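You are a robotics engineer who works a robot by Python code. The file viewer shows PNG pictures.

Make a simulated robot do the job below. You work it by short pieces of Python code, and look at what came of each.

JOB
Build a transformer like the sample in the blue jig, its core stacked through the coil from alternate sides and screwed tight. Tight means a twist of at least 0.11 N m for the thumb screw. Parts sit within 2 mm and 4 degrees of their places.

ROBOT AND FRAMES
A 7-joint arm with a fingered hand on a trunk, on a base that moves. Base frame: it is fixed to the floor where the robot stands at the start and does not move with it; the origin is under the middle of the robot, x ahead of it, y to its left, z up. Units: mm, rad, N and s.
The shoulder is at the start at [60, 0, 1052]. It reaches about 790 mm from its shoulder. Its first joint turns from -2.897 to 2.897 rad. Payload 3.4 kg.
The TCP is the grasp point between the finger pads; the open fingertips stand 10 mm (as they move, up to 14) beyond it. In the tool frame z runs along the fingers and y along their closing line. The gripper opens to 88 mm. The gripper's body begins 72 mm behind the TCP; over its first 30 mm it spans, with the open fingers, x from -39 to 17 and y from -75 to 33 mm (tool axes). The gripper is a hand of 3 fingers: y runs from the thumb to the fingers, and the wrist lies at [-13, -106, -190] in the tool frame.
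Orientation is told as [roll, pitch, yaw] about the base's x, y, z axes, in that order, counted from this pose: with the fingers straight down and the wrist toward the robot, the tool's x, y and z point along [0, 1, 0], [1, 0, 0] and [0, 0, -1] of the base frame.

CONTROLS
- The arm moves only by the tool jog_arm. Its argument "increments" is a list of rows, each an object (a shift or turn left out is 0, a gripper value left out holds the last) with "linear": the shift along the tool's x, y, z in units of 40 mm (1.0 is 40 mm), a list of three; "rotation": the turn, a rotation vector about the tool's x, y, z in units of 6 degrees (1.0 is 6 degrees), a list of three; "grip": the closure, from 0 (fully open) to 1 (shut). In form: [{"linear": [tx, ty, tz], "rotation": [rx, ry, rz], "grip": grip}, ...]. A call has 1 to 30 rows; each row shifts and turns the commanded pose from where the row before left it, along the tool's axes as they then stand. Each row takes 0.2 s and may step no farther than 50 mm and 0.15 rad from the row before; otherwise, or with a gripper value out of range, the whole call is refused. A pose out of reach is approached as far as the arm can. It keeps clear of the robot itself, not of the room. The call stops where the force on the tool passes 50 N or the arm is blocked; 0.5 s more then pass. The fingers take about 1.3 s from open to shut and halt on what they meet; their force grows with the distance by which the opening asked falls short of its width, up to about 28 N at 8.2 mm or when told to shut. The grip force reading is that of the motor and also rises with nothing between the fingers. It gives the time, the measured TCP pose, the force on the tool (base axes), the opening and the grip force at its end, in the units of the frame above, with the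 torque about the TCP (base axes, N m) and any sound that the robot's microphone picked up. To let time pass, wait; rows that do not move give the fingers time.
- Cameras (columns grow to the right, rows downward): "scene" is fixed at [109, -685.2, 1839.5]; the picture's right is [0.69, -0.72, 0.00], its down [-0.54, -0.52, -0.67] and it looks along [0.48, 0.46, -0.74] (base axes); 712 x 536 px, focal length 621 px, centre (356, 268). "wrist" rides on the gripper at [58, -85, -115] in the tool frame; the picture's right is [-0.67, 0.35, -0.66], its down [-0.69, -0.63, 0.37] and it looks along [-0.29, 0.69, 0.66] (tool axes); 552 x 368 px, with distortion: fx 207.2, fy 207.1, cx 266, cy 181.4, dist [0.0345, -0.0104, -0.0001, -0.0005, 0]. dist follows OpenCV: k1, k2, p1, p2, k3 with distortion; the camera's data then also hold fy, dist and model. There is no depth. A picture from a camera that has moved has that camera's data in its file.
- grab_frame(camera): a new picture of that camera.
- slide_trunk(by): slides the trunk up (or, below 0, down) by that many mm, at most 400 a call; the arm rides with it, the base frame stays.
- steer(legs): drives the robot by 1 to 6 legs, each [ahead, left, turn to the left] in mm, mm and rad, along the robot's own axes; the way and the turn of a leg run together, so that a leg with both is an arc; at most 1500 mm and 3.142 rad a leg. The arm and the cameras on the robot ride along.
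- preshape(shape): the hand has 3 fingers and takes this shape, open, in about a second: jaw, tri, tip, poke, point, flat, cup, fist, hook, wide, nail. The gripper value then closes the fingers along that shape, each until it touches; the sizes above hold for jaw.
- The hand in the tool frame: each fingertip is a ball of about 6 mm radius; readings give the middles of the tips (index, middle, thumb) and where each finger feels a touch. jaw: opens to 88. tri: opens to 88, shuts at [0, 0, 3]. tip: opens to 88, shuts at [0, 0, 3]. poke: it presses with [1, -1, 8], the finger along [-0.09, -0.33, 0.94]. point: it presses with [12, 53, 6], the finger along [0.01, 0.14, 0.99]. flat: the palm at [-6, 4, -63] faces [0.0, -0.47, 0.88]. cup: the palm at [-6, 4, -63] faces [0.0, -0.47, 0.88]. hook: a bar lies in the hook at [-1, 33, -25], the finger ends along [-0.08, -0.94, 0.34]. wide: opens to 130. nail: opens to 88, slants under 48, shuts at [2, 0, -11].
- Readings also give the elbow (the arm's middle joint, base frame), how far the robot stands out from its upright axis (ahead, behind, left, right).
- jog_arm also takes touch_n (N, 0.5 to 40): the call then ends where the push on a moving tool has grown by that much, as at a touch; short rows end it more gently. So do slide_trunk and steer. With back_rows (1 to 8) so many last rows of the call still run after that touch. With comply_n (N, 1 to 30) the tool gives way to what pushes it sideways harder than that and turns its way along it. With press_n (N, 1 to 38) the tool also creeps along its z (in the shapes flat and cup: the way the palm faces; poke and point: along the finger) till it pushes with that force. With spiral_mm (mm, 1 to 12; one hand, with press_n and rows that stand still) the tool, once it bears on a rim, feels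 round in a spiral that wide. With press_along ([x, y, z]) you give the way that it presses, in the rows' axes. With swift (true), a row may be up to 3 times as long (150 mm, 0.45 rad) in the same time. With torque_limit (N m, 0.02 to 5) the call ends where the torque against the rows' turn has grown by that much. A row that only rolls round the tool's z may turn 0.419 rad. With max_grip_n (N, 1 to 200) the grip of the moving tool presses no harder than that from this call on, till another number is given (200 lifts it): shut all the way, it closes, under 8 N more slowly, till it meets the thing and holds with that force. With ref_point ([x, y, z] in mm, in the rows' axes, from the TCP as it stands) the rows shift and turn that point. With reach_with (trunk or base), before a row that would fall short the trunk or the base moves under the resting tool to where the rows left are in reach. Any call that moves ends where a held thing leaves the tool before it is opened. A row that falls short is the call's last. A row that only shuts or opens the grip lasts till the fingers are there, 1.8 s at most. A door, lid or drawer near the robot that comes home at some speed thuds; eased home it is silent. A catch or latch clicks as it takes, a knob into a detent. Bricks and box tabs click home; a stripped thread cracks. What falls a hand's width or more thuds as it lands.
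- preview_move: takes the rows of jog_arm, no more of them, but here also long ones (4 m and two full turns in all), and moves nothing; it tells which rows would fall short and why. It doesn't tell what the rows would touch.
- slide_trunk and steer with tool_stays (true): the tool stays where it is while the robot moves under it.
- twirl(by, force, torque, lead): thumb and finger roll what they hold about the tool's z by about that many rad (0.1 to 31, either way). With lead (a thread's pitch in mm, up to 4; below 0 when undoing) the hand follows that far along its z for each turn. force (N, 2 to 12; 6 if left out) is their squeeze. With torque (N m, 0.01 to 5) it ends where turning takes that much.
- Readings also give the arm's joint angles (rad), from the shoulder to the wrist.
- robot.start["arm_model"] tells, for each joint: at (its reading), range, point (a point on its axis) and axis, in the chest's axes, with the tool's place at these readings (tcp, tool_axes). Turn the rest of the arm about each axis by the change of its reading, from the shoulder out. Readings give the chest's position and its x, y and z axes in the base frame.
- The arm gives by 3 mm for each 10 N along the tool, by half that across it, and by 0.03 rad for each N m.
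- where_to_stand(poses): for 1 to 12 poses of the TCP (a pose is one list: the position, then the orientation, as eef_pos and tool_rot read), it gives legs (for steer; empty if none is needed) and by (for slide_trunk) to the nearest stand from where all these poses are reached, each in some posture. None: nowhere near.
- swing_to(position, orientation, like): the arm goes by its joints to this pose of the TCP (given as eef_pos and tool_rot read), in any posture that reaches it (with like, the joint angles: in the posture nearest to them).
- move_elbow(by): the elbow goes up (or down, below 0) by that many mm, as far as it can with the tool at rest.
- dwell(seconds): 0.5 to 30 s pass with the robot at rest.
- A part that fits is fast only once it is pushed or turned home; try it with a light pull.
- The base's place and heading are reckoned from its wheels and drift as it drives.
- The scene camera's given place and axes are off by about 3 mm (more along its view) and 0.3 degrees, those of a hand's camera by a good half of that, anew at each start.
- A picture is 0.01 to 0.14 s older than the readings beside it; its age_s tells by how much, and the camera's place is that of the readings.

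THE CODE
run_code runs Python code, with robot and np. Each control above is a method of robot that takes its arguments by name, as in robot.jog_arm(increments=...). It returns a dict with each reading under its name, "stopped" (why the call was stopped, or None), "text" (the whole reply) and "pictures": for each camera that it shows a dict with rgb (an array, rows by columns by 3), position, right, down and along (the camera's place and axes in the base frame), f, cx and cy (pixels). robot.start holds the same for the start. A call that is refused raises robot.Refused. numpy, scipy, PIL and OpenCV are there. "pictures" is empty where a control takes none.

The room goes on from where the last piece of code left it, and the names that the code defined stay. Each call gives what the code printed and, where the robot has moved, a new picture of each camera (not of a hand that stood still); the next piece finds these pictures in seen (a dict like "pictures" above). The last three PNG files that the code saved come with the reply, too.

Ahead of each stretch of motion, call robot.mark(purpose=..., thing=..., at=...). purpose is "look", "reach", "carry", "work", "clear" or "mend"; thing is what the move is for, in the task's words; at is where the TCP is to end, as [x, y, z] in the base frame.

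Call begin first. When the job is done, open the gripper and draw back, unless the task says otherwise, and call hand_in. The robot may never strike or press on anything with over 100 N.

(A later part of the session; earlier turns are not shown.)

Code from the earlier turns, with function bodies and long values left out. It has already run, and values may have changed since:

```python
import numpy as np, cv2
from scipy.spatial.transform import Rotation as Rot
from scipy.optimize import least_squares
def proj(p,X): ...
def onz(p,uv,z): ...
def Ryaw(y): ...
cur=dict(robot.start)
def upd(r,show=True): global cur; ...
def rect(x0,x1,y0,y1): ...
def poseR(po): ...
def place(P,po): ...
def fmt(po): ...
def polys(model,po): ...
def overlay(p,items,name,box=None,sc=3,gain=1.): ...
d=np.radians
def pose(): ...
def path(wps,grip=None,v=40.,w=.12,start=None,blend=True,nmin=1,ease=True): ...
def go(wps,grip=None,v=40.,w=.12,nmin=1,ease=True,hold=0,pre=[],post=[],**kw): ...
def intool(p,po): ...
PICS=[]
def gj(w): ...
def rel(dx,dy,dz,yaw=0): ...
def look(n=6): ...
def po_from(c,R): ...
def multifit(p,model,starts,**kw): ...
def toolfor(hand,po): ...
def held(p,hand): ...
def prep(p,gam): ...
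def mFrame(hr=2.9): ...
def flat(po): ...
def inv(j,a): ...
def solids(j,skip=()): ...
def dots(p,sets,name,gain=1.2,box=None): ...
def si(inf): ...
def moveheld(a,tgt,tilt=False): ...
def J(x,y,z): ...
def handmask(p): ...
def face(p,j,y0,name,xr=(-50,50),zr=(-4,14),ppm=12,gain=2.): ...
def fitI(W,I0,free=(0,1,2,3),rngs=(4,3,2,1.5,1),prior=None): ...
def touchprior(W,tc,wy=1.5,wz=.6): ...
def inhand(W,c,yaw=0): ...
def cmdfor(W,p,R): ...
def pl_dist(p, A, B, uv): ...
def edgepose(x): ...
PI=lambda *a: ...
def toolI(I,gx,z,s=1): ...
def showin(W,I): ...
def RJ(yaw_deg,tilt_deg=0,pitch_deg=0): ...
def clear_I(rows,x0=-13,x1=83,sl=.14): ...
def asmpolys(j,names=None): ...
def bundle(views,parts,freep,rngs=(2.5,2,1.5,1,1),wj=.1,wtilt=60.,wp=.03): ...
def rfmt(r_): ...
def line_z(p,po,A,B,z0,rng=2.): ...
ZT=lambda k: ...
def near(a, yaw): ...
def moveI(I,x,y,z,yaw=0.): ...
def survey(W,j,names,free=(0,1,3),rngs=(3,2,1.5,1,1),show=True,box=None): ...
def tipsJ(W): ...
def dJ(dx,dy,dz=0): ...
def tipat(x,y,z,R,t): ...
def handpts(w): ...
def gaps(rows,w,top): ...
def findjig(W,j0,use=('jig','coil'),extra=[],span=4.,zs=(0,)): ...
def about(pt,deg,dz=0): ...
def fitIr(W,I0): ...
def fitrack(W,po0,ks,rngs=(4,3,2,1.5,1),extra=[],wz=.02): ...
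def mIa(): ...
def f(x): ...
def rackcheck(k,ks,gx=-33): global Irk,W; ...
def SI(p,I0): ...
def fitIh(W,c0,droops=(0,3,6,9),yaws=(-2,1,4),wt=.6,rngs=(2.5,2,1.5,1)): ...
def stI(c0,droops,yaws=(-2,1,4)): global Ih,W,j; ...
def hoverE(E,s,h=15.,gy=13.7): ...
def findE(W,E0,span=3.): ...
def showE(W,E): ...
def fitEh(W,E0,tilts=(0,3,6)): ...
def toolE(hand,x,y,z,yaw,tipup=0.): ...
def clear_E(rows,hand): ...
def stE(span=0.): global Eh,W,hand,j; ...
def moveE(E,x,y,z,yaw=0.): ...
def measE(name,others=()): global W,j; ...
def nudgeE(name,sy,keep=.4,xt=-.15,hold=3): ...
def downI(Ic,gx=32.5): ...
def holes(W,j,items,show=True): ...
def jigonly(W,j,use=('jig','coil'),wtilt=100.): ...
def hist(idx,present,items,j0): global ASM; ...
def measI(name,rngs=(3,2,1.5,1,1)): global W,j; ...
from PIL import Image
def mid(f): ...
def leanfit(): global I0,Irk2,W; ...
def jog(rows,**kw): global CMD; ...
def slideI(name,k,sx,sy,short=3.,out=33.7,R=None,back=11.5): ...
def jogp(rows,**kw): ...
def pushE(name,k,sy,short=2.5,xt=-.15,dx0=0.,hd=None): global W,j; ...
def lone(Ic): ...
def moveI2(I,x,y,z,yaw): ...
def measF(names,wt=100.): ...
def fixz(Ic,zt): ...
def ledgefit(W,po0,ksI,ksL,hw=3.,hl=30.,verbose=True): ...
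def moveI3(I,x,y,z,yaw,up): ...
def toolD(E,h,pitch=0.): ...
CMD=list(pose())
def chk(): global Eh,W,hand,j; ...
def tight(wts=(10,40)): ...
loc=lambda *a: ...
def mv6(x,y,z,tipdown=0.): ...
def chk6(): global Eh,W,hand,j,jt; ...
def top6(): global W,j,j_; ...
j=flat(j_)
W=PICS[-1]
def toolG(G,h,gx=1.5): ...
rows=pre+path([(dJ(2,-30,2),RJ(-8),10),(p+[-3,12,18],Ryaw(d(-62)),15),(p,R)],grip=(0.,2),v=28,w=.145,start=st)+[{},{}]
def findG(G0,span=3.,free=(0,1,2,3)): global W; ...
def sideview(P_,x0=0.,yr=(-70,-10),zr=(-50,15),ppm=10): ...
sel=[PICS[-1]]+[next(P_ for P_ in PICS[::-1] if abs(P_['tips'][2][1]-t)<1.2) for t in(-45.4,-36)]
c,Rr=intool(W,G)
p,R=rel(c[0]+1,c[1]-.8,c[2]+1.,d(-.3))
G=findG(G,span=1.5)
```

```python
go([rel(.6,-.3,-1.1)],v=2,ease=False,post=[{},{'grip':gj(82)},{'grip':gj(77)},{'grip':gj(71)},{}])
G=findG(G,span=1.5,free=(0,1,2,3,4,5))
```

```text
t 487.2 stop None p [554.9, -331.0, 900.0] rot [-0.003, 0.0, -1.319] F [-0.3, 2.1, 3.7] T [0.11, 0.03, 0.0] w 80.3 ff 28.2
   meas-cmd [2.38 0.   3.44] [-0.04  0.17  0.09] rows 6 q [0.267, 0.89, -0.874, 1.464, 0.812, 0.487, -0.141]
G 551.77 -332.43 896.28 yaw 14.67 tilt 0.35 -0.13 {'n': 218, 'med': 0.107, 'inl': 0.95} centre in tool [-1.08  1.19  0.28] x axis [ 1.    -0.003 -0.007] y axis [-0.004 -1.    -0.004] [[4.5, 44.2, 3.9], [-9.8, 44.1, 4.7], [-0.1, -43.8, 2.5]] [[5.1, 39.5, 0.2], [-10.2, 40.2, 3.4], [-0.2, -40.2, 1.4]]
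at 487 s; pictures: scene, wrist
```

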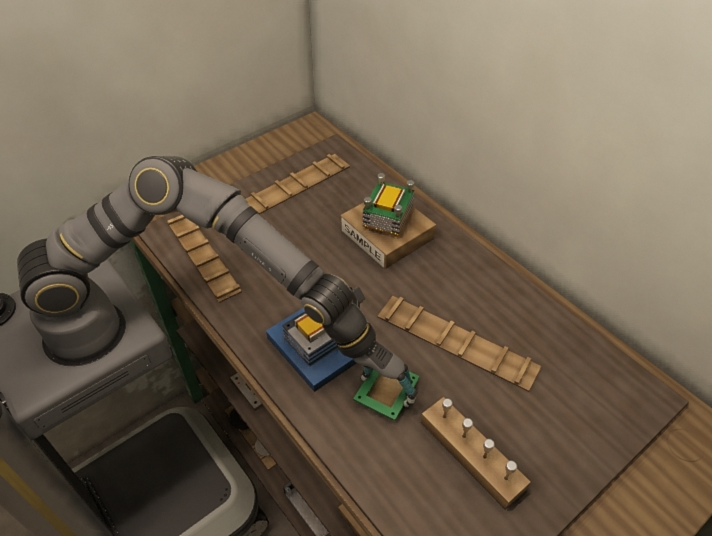

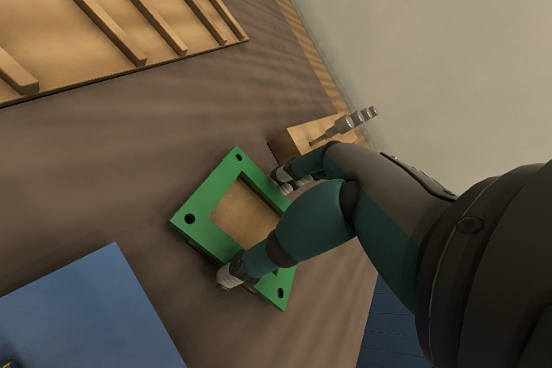

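```python
robot.mark(purpose='carry',thing='green frame',at=[float(a) for a in J(0,0,47)])
go([(CMD[0]+[0,0,10],CMD[1])],v=5,hold=1)
G=findG(G+[0,0,9,0,0,0],span=1.5,free=(0,1,2,3,4,5));print(cur['mean force'] if 'mean force' in cur else '')
overlay(W,[polys(mFrame(),G)],'w.png',gain=1.2)
```

```text
t 488.6 stop None p [554.9, -331.4, 907.8] rot [-0.003, 0.0, -1.32] F [-0.8, -0.1, -2.2] T [0.01, 0.0, 0.01] w 80.3 ff 28.0
   meas-cmd [ 2.38 -0.4   1.24] [-0.04  0.17  0.04] rows 5 q [0.26, 0.883, -0.89, 1.452, 0.799, 0.506, -0.127]
G 551.79 -332.39 905.34 yaw 14.37 tilt -0.58 0.35 {'n': 217, 'med': 0.096, 'inl': 0.95} centre in tool [-1.04  1.16  1.22] x axis [1.    0.    0.005] y axis [ 0.    -1.     0.008] [[4.5, 44.2, 3.9], [-9.8, 44.1, 4.7], [-0.2, -43.1, 2.8]] [[4.8, 40.4, 0.8], [-10.1, 40.0, 3.2], [0.1, -40.1, 2.3]]
at 489 s; pictures: scene, wrist, w.png
```

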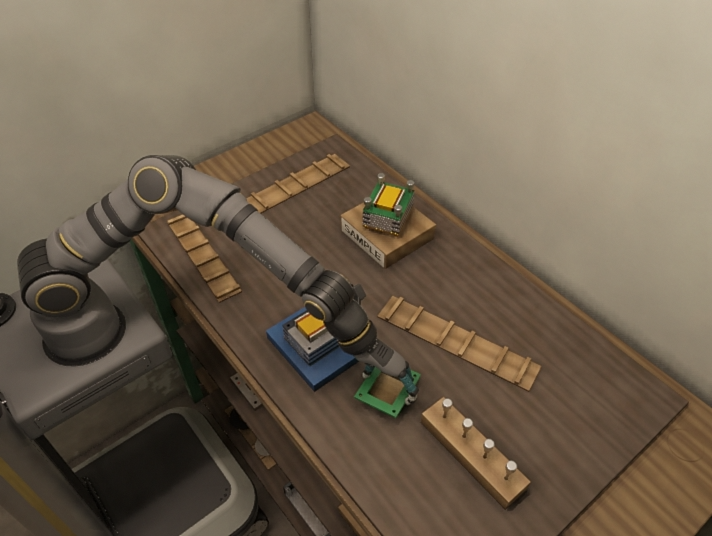

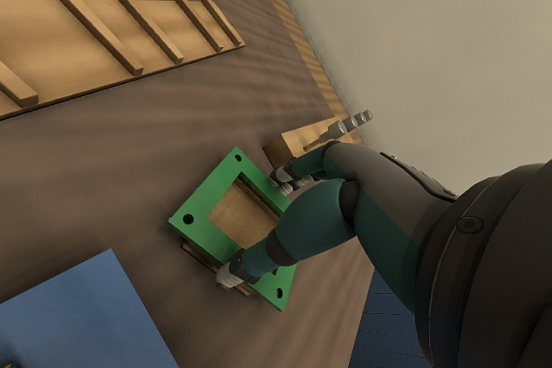

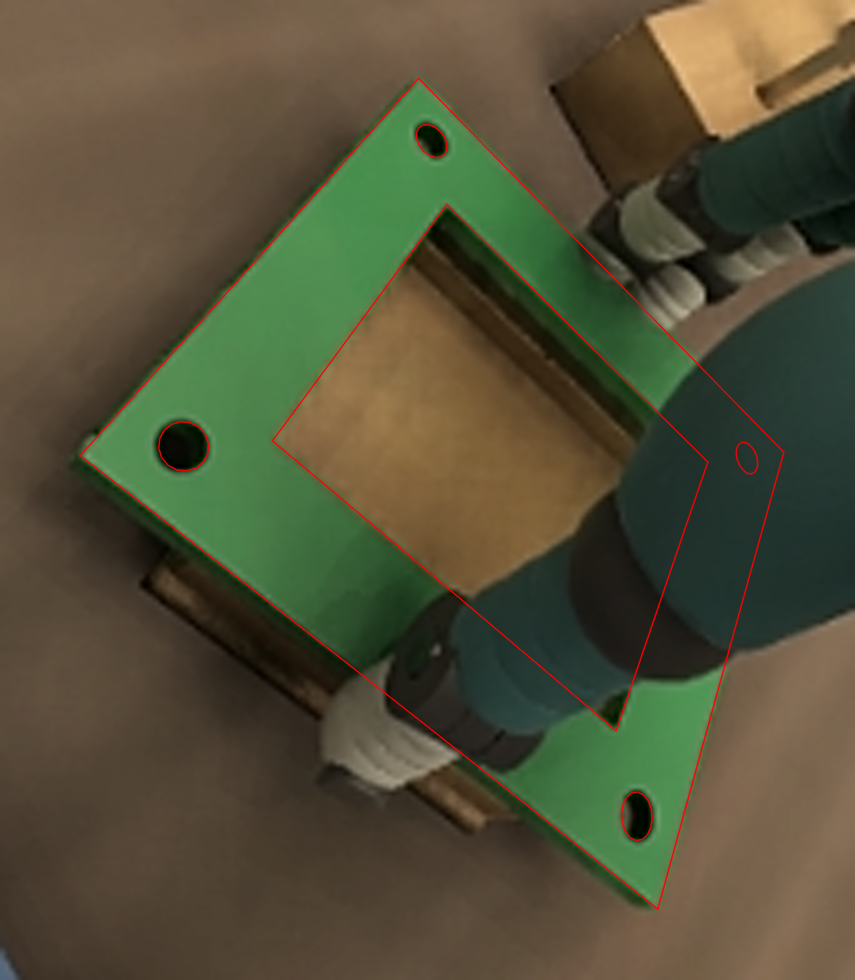

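```python
upd(robot.dwell(seconds=1.))
G=findG(G,span=1.,free=(0,1,2,3,4,5))
```

```text
t 489.6 stop None p [554.8, -331.2, 908.3] rot [-0.003, 0.0, -1.319] F [-0.4, -0.3, -0.6] T [0.0, 0.02, 0.01] w 68.0 ff 0.1
G 549.07 -332.35 902.73 yaw 16.28 tilt -1.27 -2.58 {'n': 92, 'med': 0.156, 'inl': 0.89} centre in tool [-3.66  0.44  3.84] x axis [ 0.999 -0.033 -0.04 ] y axis [-0.032 -0.999  0.034] [[5.1, 41.0, 3.4], [-8.9, 38.4, 3.9], [0.4, -39.4, 2.2]] None
at 490 s; pictures: scene, wrist
```

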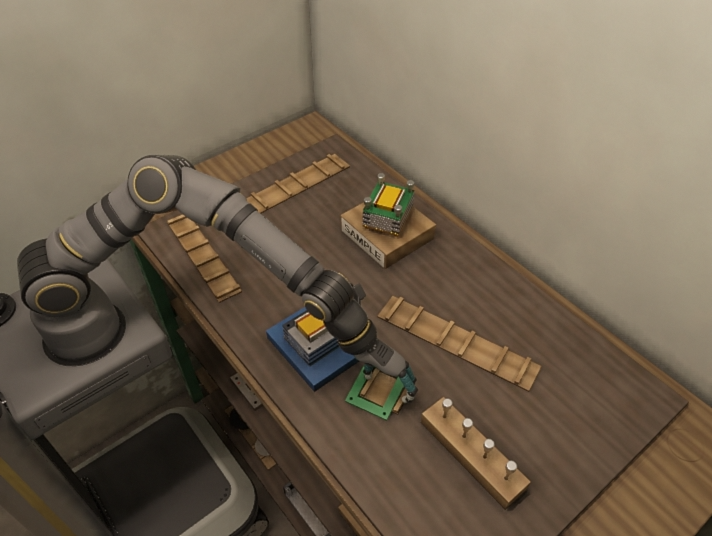

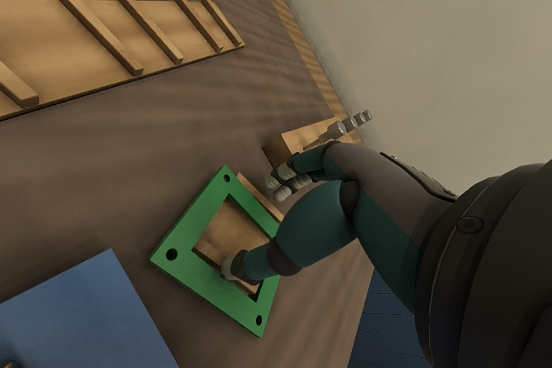

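```python
import inspect
print(G, j, pose())
W=robot.grab_frame(camera='wrist')['pictures']['wrist']; S=robot.grab_frame(camera='scene')['pictures']['scene']
from PIL import Image
Image.fromarray(W['rgb']).resize((1104,736),Image.LANCZOS).save('w.png')
Image.fromarray(S['rgb']).resize((1424,1072),Image.LANCZOS).save('s.png')
```

```text
[ 5.49073692e+02 -3.32345526e+02  9.02726474e+02  2.84216547e-01
 -2.21468811e-02 -4.50063579e-02] [ 5.38975920e+02 -1.72960438e+02  9.02265171e+02 -1.24668206e-01
  0.00000000e+00  0.00000000e+00] (array([ 554.8, -331.2,  908.3]), array([[ 9.68462082e-01,  2.49144043e-01, -2.90539496e-03],
       [ 2.49142921e-01, -9.68466440e-01, -7.47431006e-04],
       [-2.99999550e-03,  0.00000000e+00, -9.99995500e-01]]))
at 490 s; pictures: w.png, s.png
```

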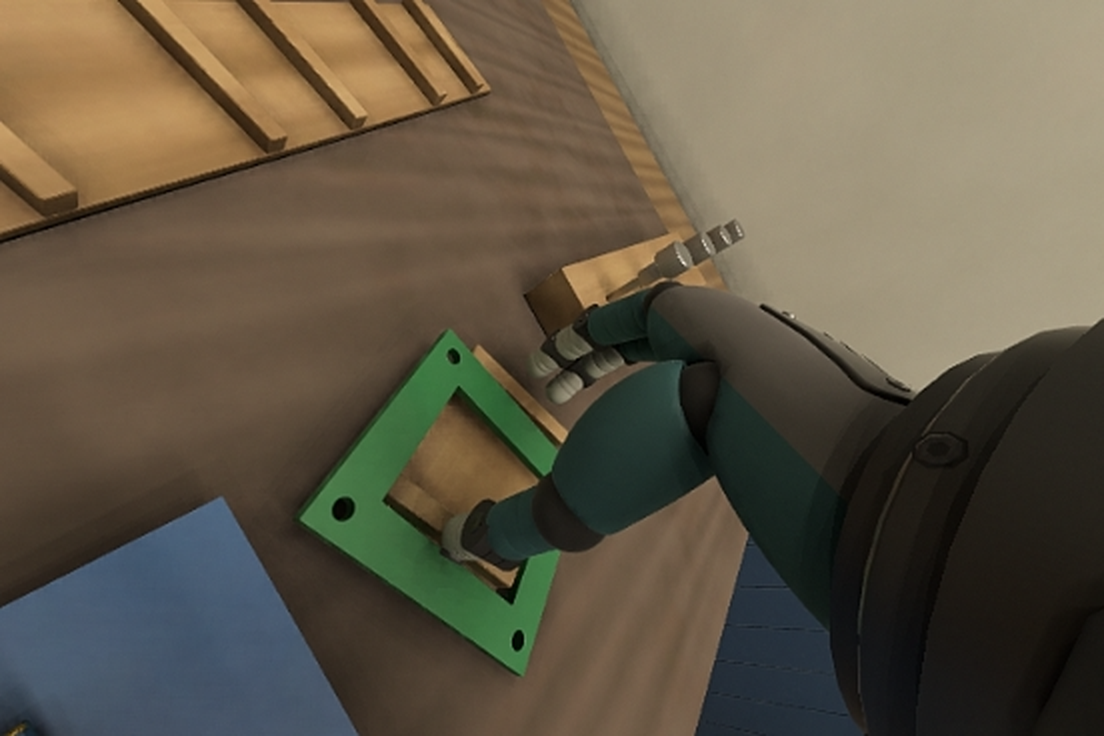

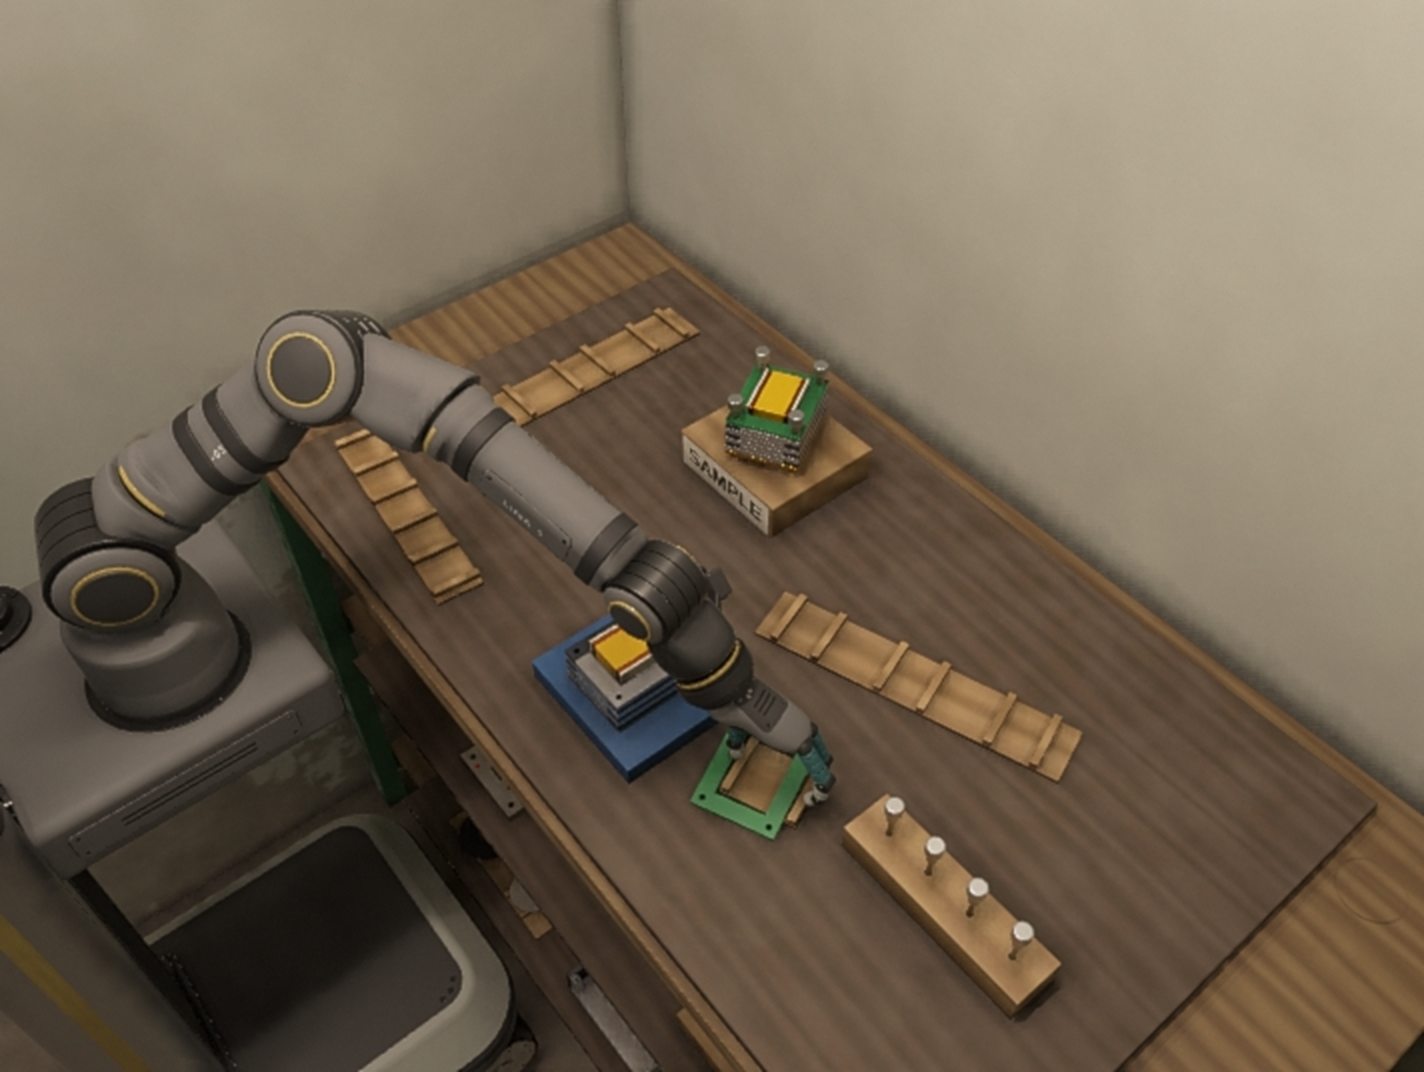

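```python
W=look(8);prep(W,1.)
px=np.array([(150,259),(225,164),(260,336),(171,254),(227,178),(259,319)],float)
Pm=np.array([(48,40),(48,-40),(-48,40),(40,32),(40,-32),(-40,32)],float)
r=least_squares(lambda q:(proj(W,place(Pm,q))-px).ravel(),[551,-315,897,.25,0,0]);print(r.x,r.fun.round(1))
G=findG(r.x,span=1.5,free=(0,1,2,3,4,5))
overlay(W,[[place(q,G) for q in mFrame()]],'w.png',gain=1.6)
S=robot.grab_frame(camera='scene')['pictures']['scene']
overlay(S,[[place(q,G) for q in mFrame()]],'s.png',gain=1.4)
print(place([(48,40),(48,-40),(-48,40),(-48,-40)],G))
```

```text
[ 5.42916985e+02 -3.18096699e+02  8.92231069e+02  2.86507073e-01
  3.31350390e-03 -1.43930560e-01] [-0.7  0.2  0.1  0.   0.7  0.5  0.7 -0.2  0.   0.2 -0.8 -0.7]
G 543.26 -317.12 893.38 yaw 16.26 tilt 1.76 -8.33 {'n': 266, 'med': 0.086, 'inl': 0.95} centre in tool [ -5.47 -15.76  13.19] x axis [ 0.988 -0.035 -0.15 ] y axis [-0.034 -0.999  0.011] [[5.1, 41.0, 3.4], [-8.9, 38.4, 3.9], [0.4, -39.4, 2.2]] None
[[ 577.53848722 -265.30176755  900.00239842]
 [ 600.0441099  -342.06548826  900.91241509]
 [ 486.46964081 -292.16927753  885.83899056]
 [ 508.97526349 -368.93299824  886.74900723]]
at 490 s; pictures: w.png, s.png
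```

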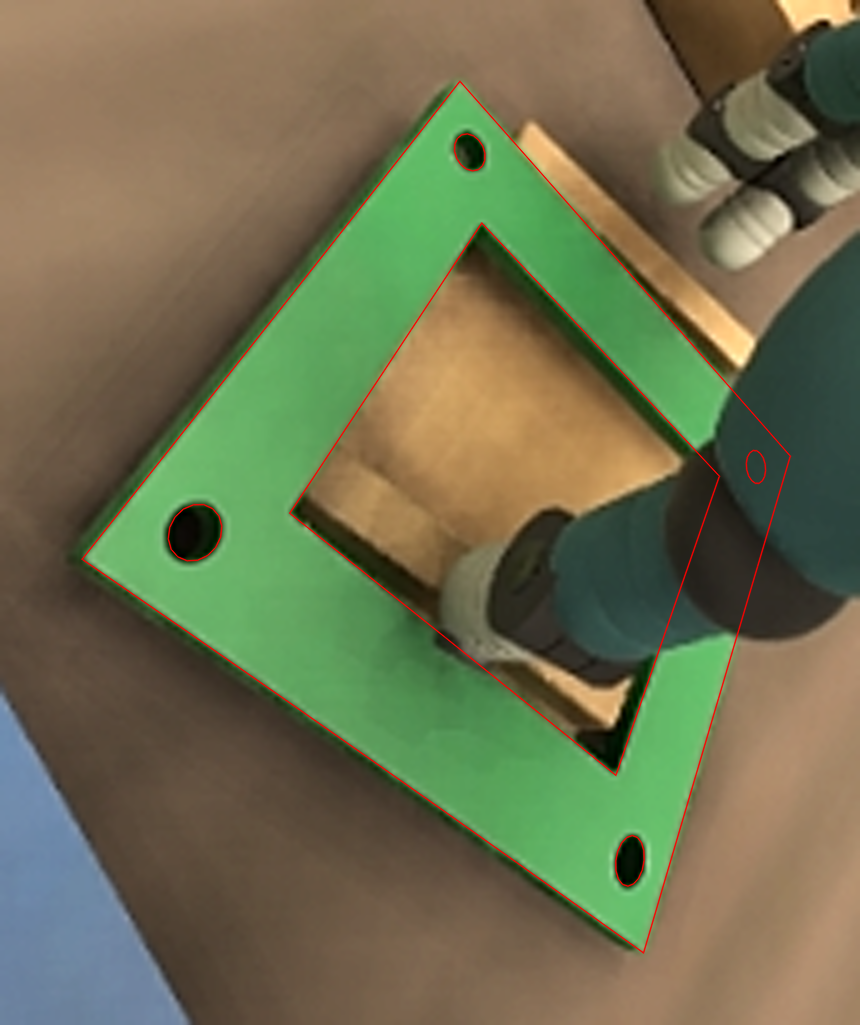

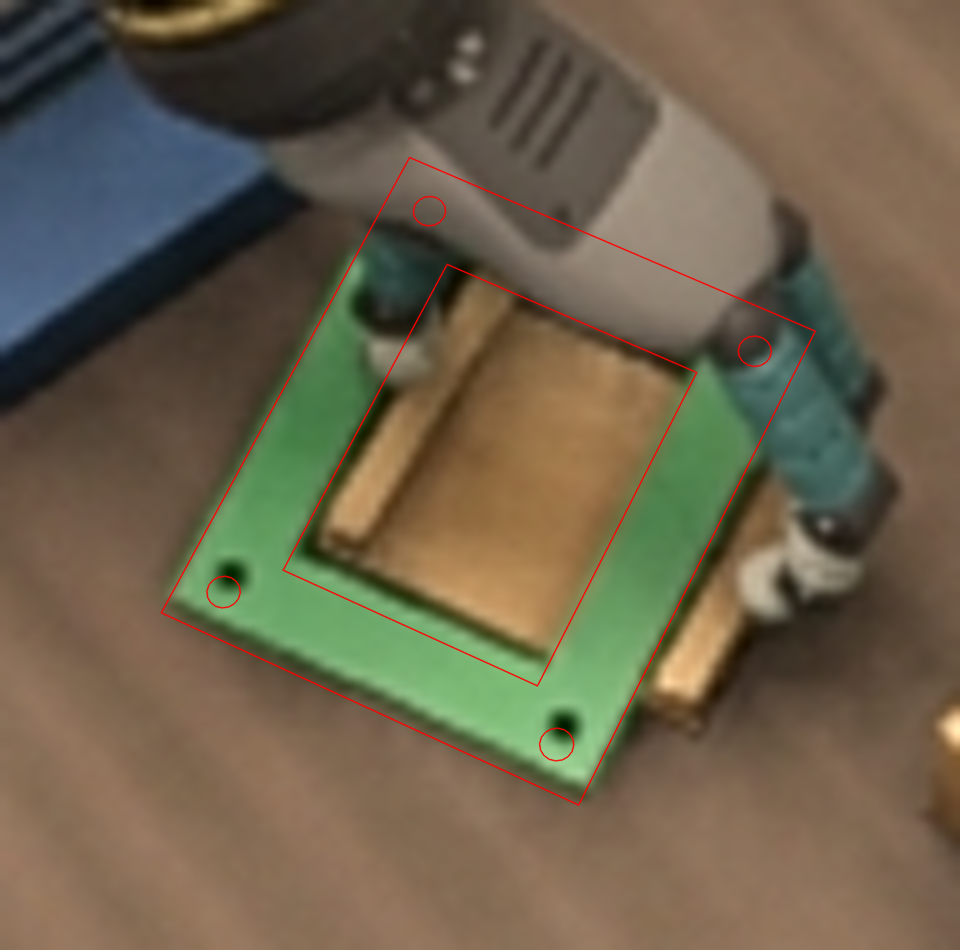

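```python
print(type(PICS),len(PICS), [k for k in (PICS if isinstance(PICS,dict) else [])][-10:])
def crop(p,box,sc,name,gain=1.):
    x0,y0,x1,y1=box
    c=cv2.resize(np.clip(p['rgb'][y0:y1,x0:x1]*float(gain),0,255).astype(np.uint8),None,fx=sc,fy=sc,interpolation=cv2.INTER_CUBIC);Image.fromarray(c).save(name)
crop(W,(140,150,300,350),6,'w.png',1.6)
SS=[robot.grab_frame(camera='scene')['pictures']['scene'] for _ in range(8)];S=dict(SS[0]);S['rgb']=np.mean([s['rgb'] for s in SS],0)
crop(S,(335,355,435,430),12,'s.png',1.4)
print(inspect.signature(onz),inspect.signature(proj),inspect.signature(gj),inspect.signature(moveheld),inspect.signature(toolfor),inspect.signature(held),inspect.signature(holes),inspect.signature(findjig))
```

```text
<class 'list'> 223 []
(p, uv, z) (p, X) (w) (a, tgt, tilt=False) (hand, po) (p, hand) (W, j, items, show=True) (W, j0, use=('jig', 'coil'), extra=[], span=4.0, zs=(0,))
at 490 s; pictures: w.png, s.png
```

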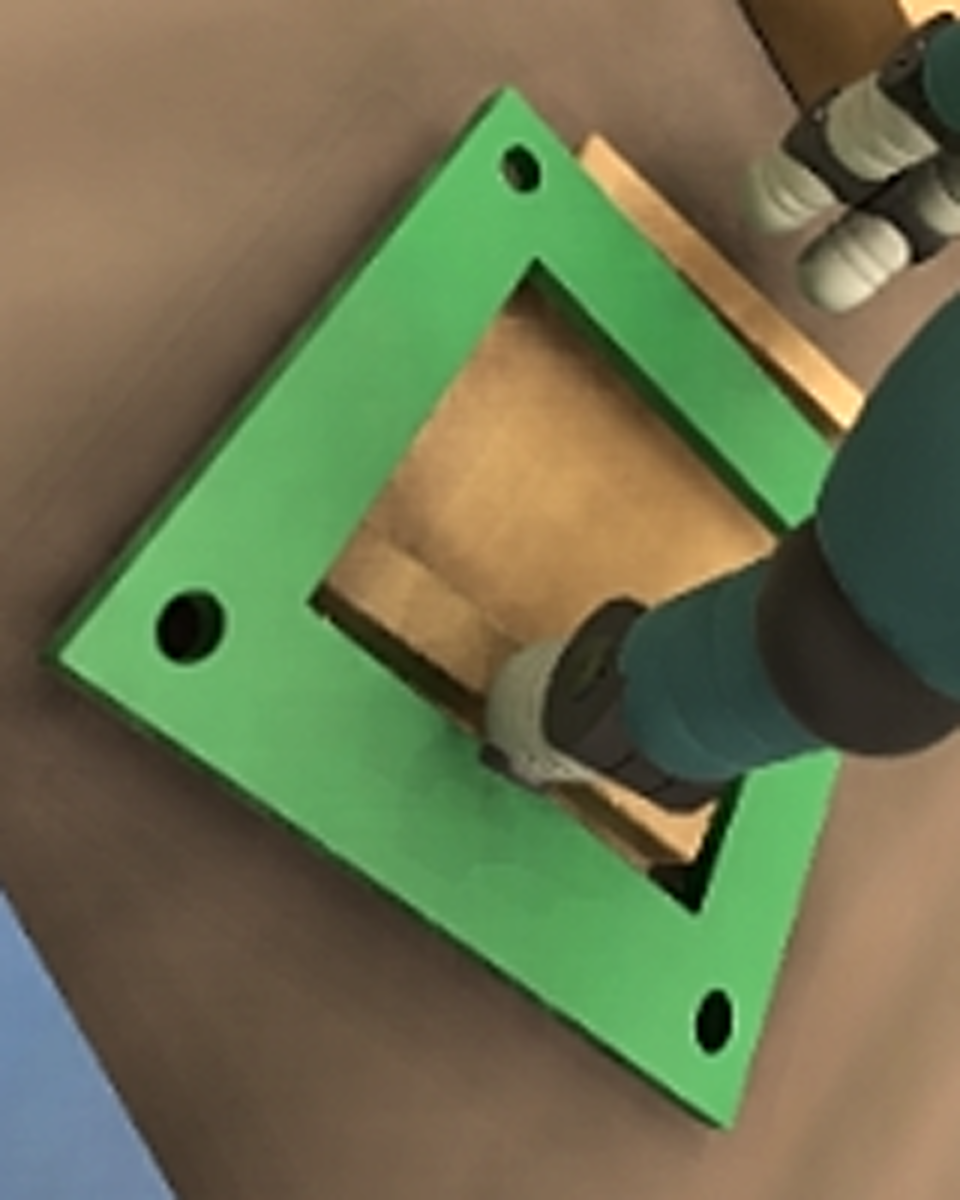

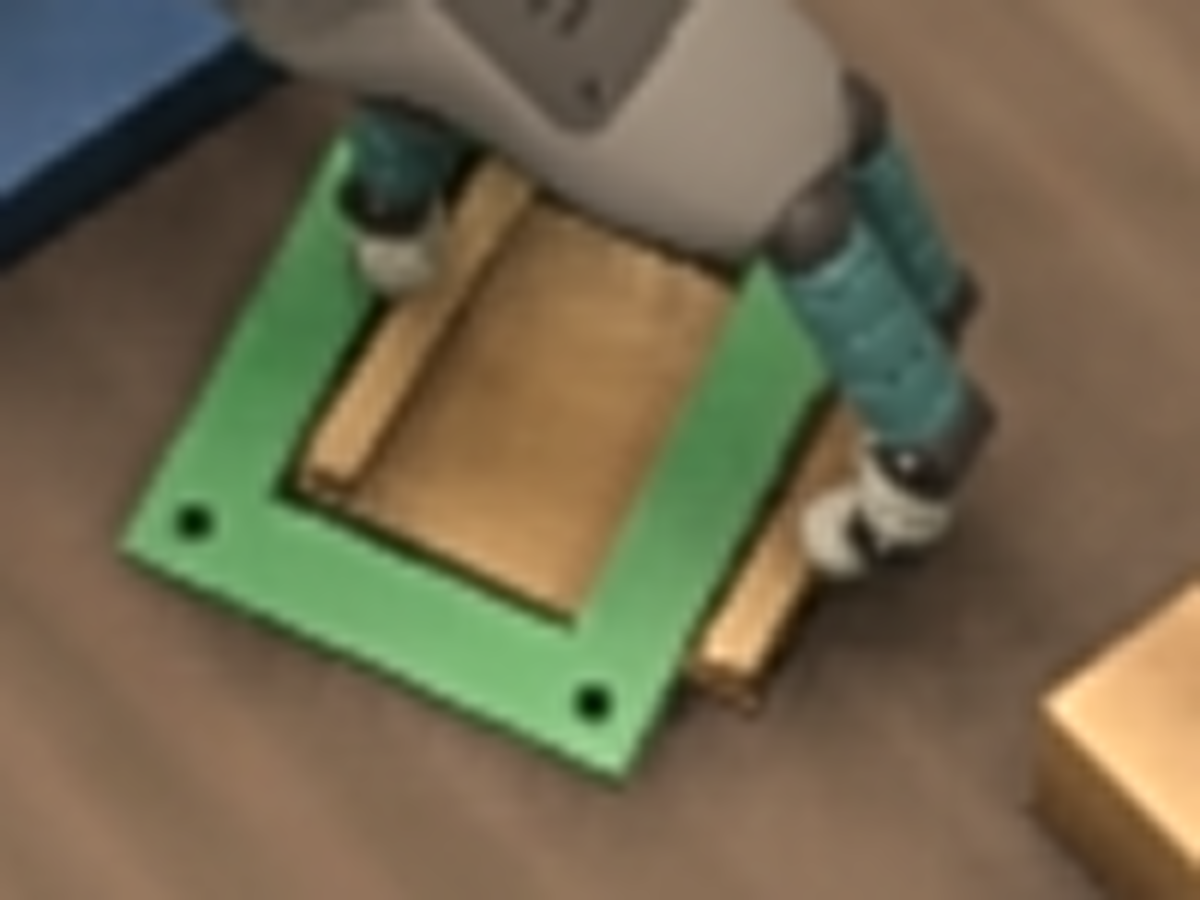

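```python
G1=np.array([551.8,-331.7,897.5,d(14.6),0,0])
def rackpolys(G1,zt=-5.,L=35.5,a=28,b=36): return [place(np.c_[rect(-L,L,s*a,s*b),np.full(4,zt)],G1) for s in(1,-1)]
overlay(W,[rackpolys(G1),[place(q,G) for q in mFrame()]],'w.png',gain=1.6)
# ledge corners seen in the picture
for uv in [(140+597/6,150+131/6),(140+700/6,150+860/6),(140+378/6,150+535/6),(140+322/6,150+585/6)]:
    for z in(892.,893.):
        X=onz(W,np.array([uv]),z);print(uv,z,((np.ravel(X)-G1[:3])@poseR(G1)).round(1))
```

```text
(239.5, 171.83333333333334) 892.0 [ 28.8 -35.5  -5.5]
(239.5, 171.83333333333334) 893.0 [ 29.  -34.6  -4.5]
(256.6666666666667, 293.33333333333337) 892.0 [-32.4  35.8  -5.5]
(256.6666666666667, 293.33333333333337) 893.0 [-31.7  36.2  -4.5]
(203.0, 239.16666666666669) 892.0 [22.1 29.7 -5.5]
(203.0, 239.16666666666669) 893.0 [22.4 30.1 -4.5]
(193.66666666666666, 247.5) 892.0 [24.  37.3 -5.5]
(193.66666666666666, 247.5) 893.0 [24.3 37.7 -4.5]
at 490 s; pictures: w.png
```

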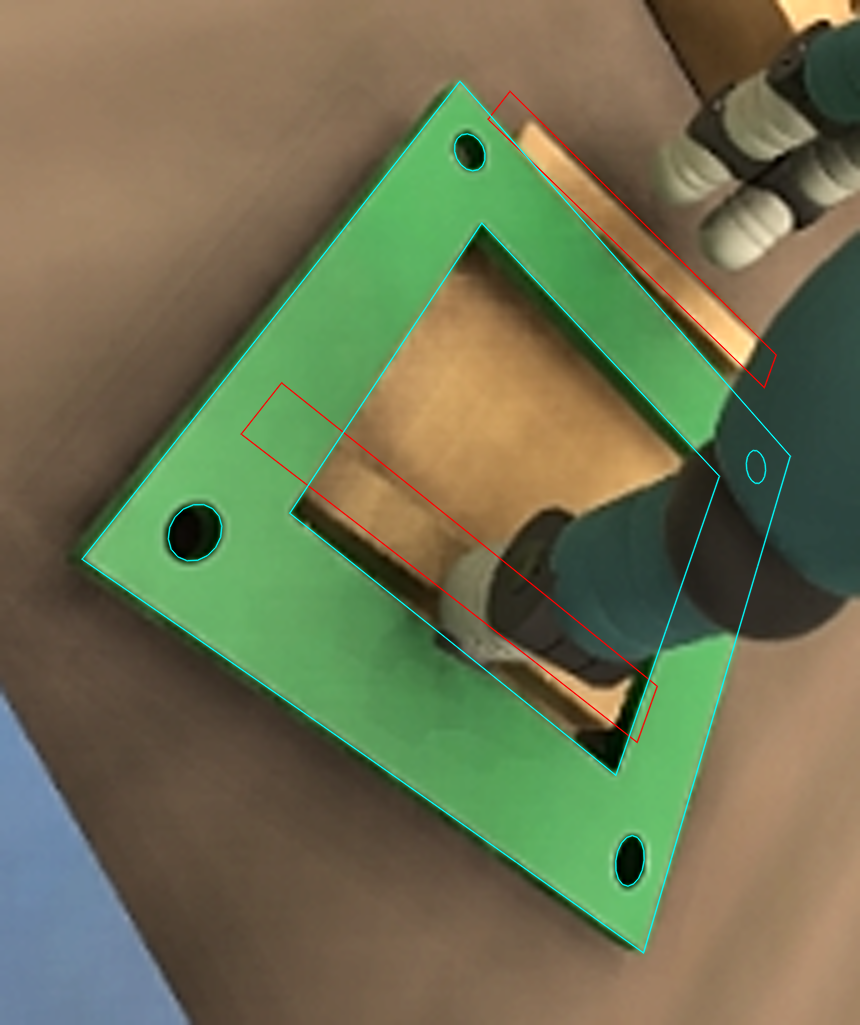

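```python
G1=np.r_[place([[-1.5,.9,0]],G1)[0],d(15.3),0,0]
def relpose(a,b):  # b in a's frame
    return poseR(a).T@(b[:3]-a[:3]),poseR(a).T@poseR(b)
G1rel=relpose(G,G1);Gs=G.copy()
def pinchpose(G,h,y=1.): return place([[40,y,h]],G)[0],poseR(G)@Ryaw(0)@Rot.from_euler('x',d(-2.5)).as_matrix()
CMD=list(pose())
pp,Rp=pinchpose(G,22)
rows=path([(CMD[0]+[0,0,24],CMD[1],12),(pp+[0,0,8],Rp,6),(pp,Rp)],grip=(gj(30),2),v=30,w=.14,start=tuple(CMD))
print(len(rows),robot.preview_move(increments=rows)['text'])
robot.mark(purpose='mend',thing='green frame',at=[float(a) for a in pp])
jogp(rows+[{}]*2)
G=findG(G,span=2.,free=(0,1,2,3,4,5))
overlay(W,[[place(q,G) for q in mFrame()],rackpolys(G1,L=31)],'w.png',gain=1.6);print(cur['joint_angles'] if 'joint_angles' in cur else cur['text'])
```

```text
14 every row is in reach
fingertips at the last pose, as now bent (base frame): [[615.0, -289.0, 925.0], [617.0, -303.0, 924.0], [541.0, -316.0, 910.0]]
t 490.3 stop stopped in row 1: the held thing left the tool; the commanded pose is now the measured one p [554.8, -331.2, 908.2] rot [-0.003, 0.0, -1.319] F [-0.4, 0.8, 0.5] T [0.0, -0.02, 0.0] w 70.3 ff 0.1
   meas-cmd [ 0.   0.  -0.1] [0. 0. 0.] rows 16 q [0.26, 0.881, -0.888, 1.454, 0.798, 0.506, -0.127]
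Traceback (most recent call last):
  File "code295", line 11, in <module>
    jogp(rows+[{}]*2)
    ~~~~^^^^^^^^^^^^^
  File "code211", line 3, in jogp
    return jog(rows,**kw)
  File "code200", line 7, in jog
    if r['stopped'] and not(('touch_n' in kw or 'torque_limit' in kw) and 'left the tool' not in r['stopped']): raise Halt(r['stopped'])
                                                                                                                ^^^^^^^^^^^^^^^^^^^^^^^^
Halt: stopped in row 1: the held thing left the tool; the commanded pose is now the measured one
at 490 s; pictures: scene, wrist
```

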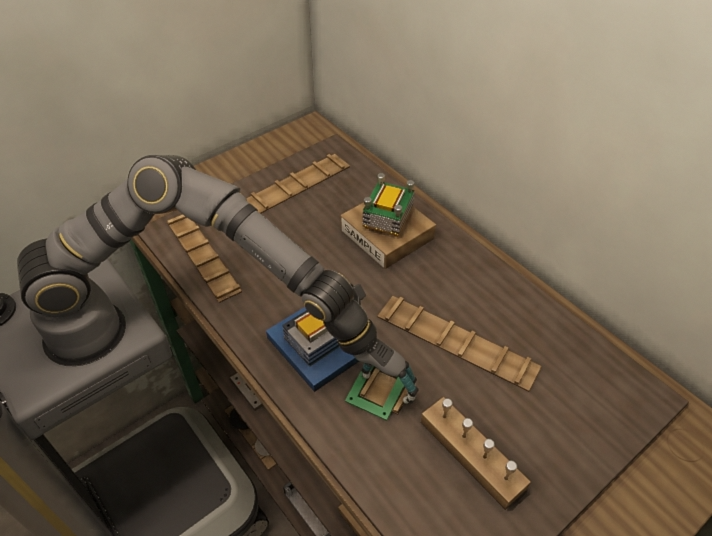

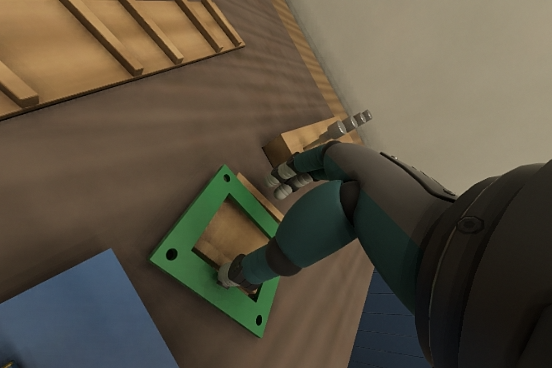

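```python
CMD=list(pose())
rows=path([(CMD[0]+[0,0,24],CMD[1],12),(pp+[0,0,8],Rp,6),(pp,Rp)],grip=(gj(30),0),v=30,w=.14,start=tuple(CMD))
jogp(rows+[{}]*2)
G=findG(G,span=2.,free=(0,1,2,3,4,5))
overlay(W,[[place(q,G) for q in mFrame()],rackpolys(G1,L=31)],'w.png',gain=1.6);print(cur['text'])
```

```text
t 493.6 stop None p [578.5, -305.1, 920.4] rot [-0.01, -0.19, 0.29] F [0.1, -0.8, -0.6] T [0.0, 0.01, 0.01] w 30.0 ff 0.1
   meas-cmd [ 0.76  0.54 -0.62] [0.06 0.12 0.17] rows 16 q [1.045, 1.059, -0.093, 0.826, 0.953, 1.325, -1.785]
G 546.98 -317.14 895.06 yaw 16.39 tilt 1.51 -8.36 {'n': 256, 'med': 0.089, 'inl': 0.91} centre in tool [ -2.01 -37.07  19.35] x axis [-0.001  0.999  0.042] y axis [1.    0.001 0.006] [[4.8, 20.2, 2.9], [-8.6, 20.6, 4.1], [-0.3, -22.5, 1.7]] None
time_s: 493.6
eef_pos: [578.5, -305.1, 920.4]
tool_rot: [-0.01, -0.19, 0.29]
ft_force: [0.1, -0.8, -0.6]
mean force: [0.31, 0.07, 0.19]
wrist_torque: [0.0, 0.01, 0.01]
gripper_width: 30.0
finger_force: 0.1
shape: jaw
fingertips: [[4.8, 20.2, 2.9], [-8.6, 20.6, 4.1], [-0.3, -22.5, 1.7]]
joint angles: [1.045, 1.059, -0.093, 0.826, 0.953, 1.325, -1.785]
elbow: [346.4, -66.4, 1150.9]
joints allow a turn about the tool's z of: [2.967, -0.175]
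trunk travel left (down, up): [-524.0, 66.0]
robot x, y, heading: [192.4, 166.4, -0.121]
stands out: [489.0, 260.0, 278.0, 533.0]
chest position: [192.1, 164.6, 1052.3]
chest axes: [[0.9927, -0.1205, 0.0002], [0.1205, 0.9927, 0.0002], [-0.0002, -0.0002, 1.0]]
at 494 s; pictures: scene, wrist, w.png
```

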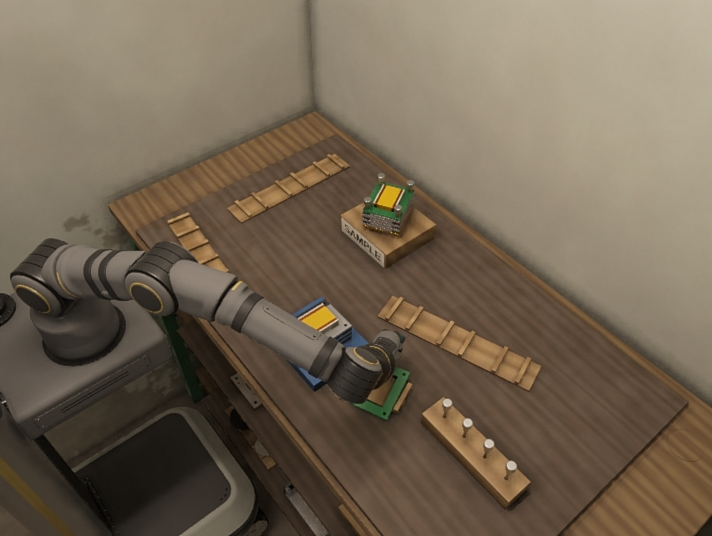

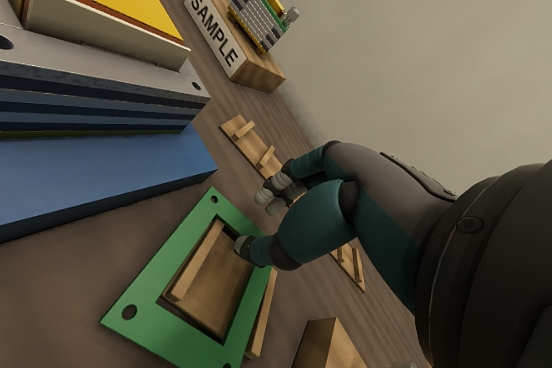

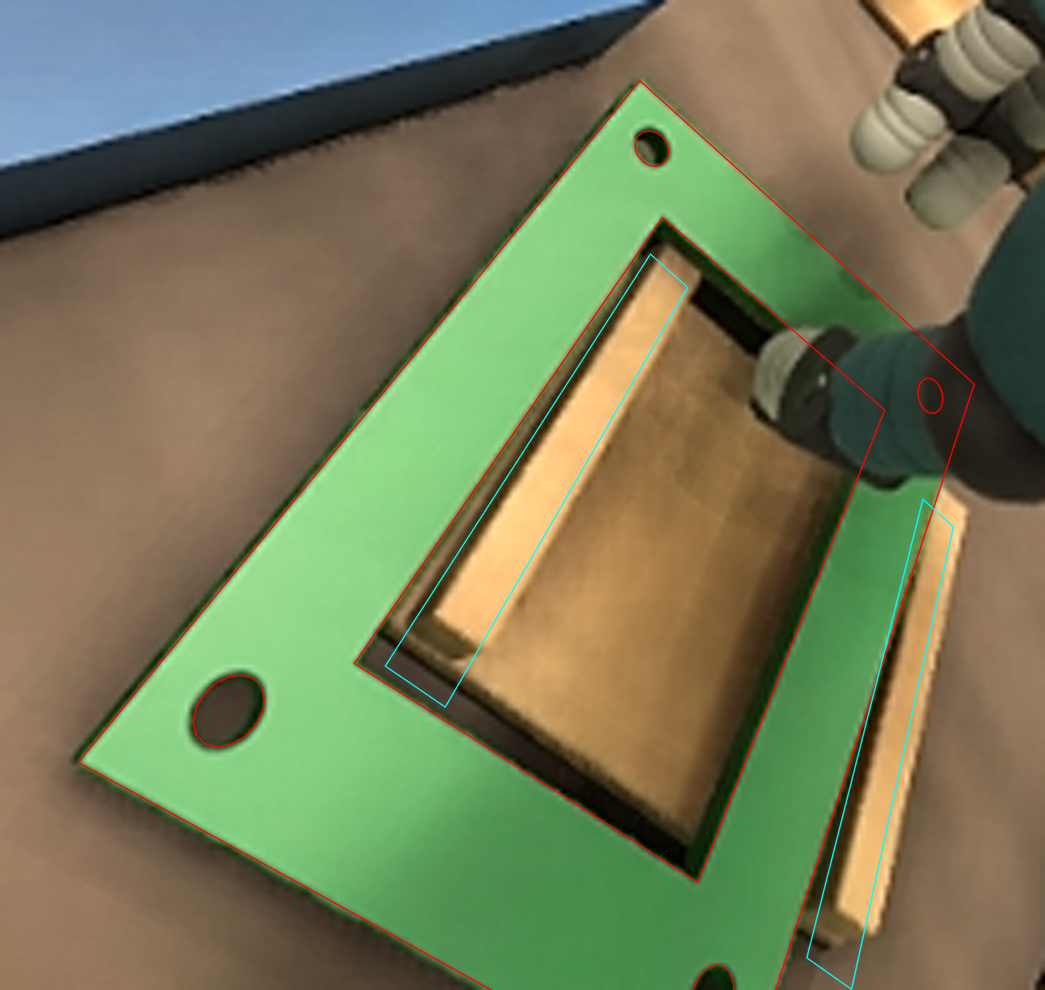

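```python
G1=po_from(place([G1rel[0]],G)[0],poseR(G)@G1rel[1]);G1=flat(G1);print(fmt(G1))
overlay(W,[[place(q,G) for q in mFrame()],rackpolys(G1,L=31)],'w.png',gain=1.6)
pg,Rg=pinchpose(G,-1.2)
hand=(Rg.T@(G[:3]-pg),Rg.T@poseR(G))
def lifted(G1,dz,up=0.,xy=None):
    q=G1.copy();q[2]+=dz
    p,R=toolfor(hand,q)
    R=R@Rot.from_euler('x',d(up)).as_matrix()
    if xy is not None: p=np.r_[xy[:2],p[2]]
    return p,R
a1=lifted(G1,10,1.5,pg);a2=lifted(G1,10,1.5);a3=lifted(G1,0.3,0)
r1=path([(pg,Rg)],v=14,start=tuple(CMD))
r2=path([(a1[0],a1[1],4),(a2[0],a2[1],5),a3],v=9,w=.06,start=(pg,Rg))
print(len(r1),len(r2),pg,a1[0],a2[0],a3[0],robot.preview_move(increments=r1+r2)['text'])
```

```text
553.86 -331.20 899.25 yaw 15.39
4 7 [ 584.79412077 -304.86955006  899.72844735] [ 584.79412077 -304.86955006  908.05141525] [ 592.16392785 -319.62138757  908.05141525] [ 592.16392785 -319.62138757  898.35141525] every row is in reach
fingertips at the last pose, as now bent (base frame): [[611.0, -309.0, 896.0], [615.0, -322.0, 895.0], [571.0, -325.0, 895.0]]
at 494 s; pictures: scene, wrist, w.png
```

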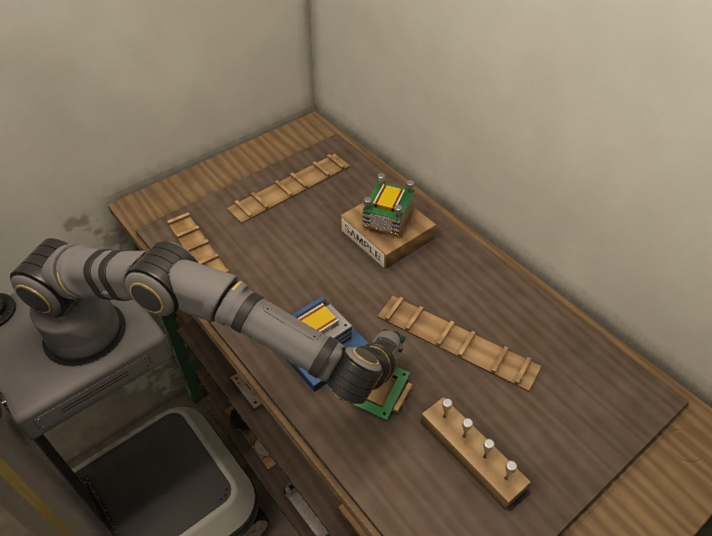

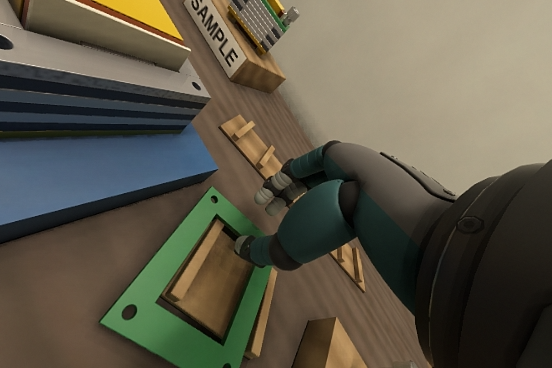

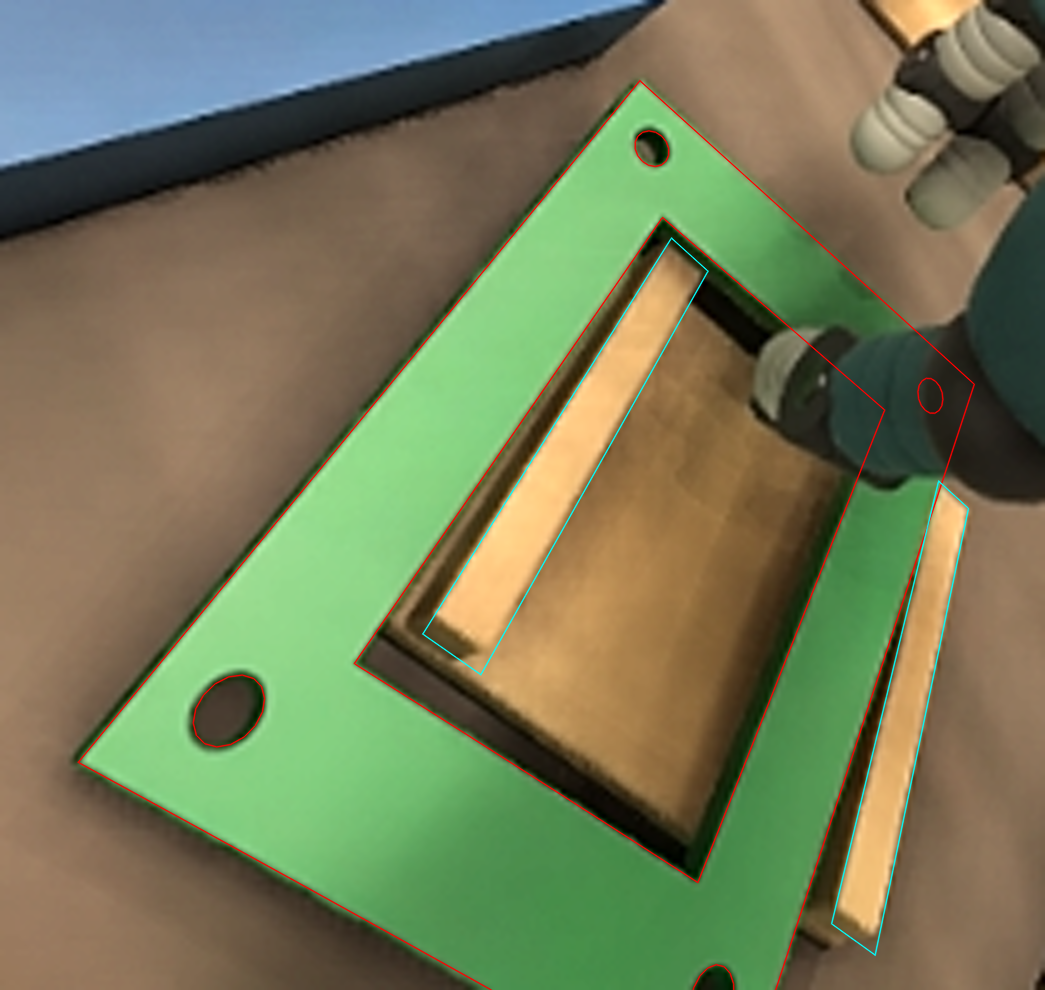

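```python
robot.mark(purpose='mend',thing='green frame',at=[float(a) for a in pg])
jogp(r1+[{},{'grip':1.0},{},{}],max_grip_n=24)
G=findG(G,span=1.5,free=(0,1,2,3,4,5))
c,Rr=intool(W,G);print('bar centre in tool',(c+Rr@[40,0,0]).round(2))
overlay(W,[[place(q,G) for q in mFrame()],rackpolys(G1,L=31)],'w.png',gain=1.6)
```

```text
t 496.7 stop None p [585.3, -305.4, 898.7] rot [-0.018, -0.194, 0.293] F [-0.5, -0.6, 0.0] T [0.0, -0.01, -0.06] w 9.3 ff 23.6
   meas-cmd [ 0.51 -0.53 -1.03] [-0.05 -0.19  0.16] rows 8 q [1.04, 1.103, -0.08, 0.82, 0.96, 1.286, -1.813]
G 546.79 -316.16 895.58 yaw 16.09 tilt 2.12 -7.59 {'n': 231, 'med': 0.098, 'inl': 0.92} centre in tool [  0.11 -39.7   -3.58] x axis [-0.009  0.998  0.057] y axis [ 1.     0.01  -0.014] [[5.1, 9.9, 3.1], [-8.3, 10.4, 3.8], [-0.5, -13.7, 2.3]] [[5.9, 7.0, 2.9], [-7.7, 6.9, 3.2], [-0.2, -9.4, 1.8]]
bar centre in tool [-0.24  0.23 -1.31]
at 497 s; pictures: scene, wrist, w.png
```

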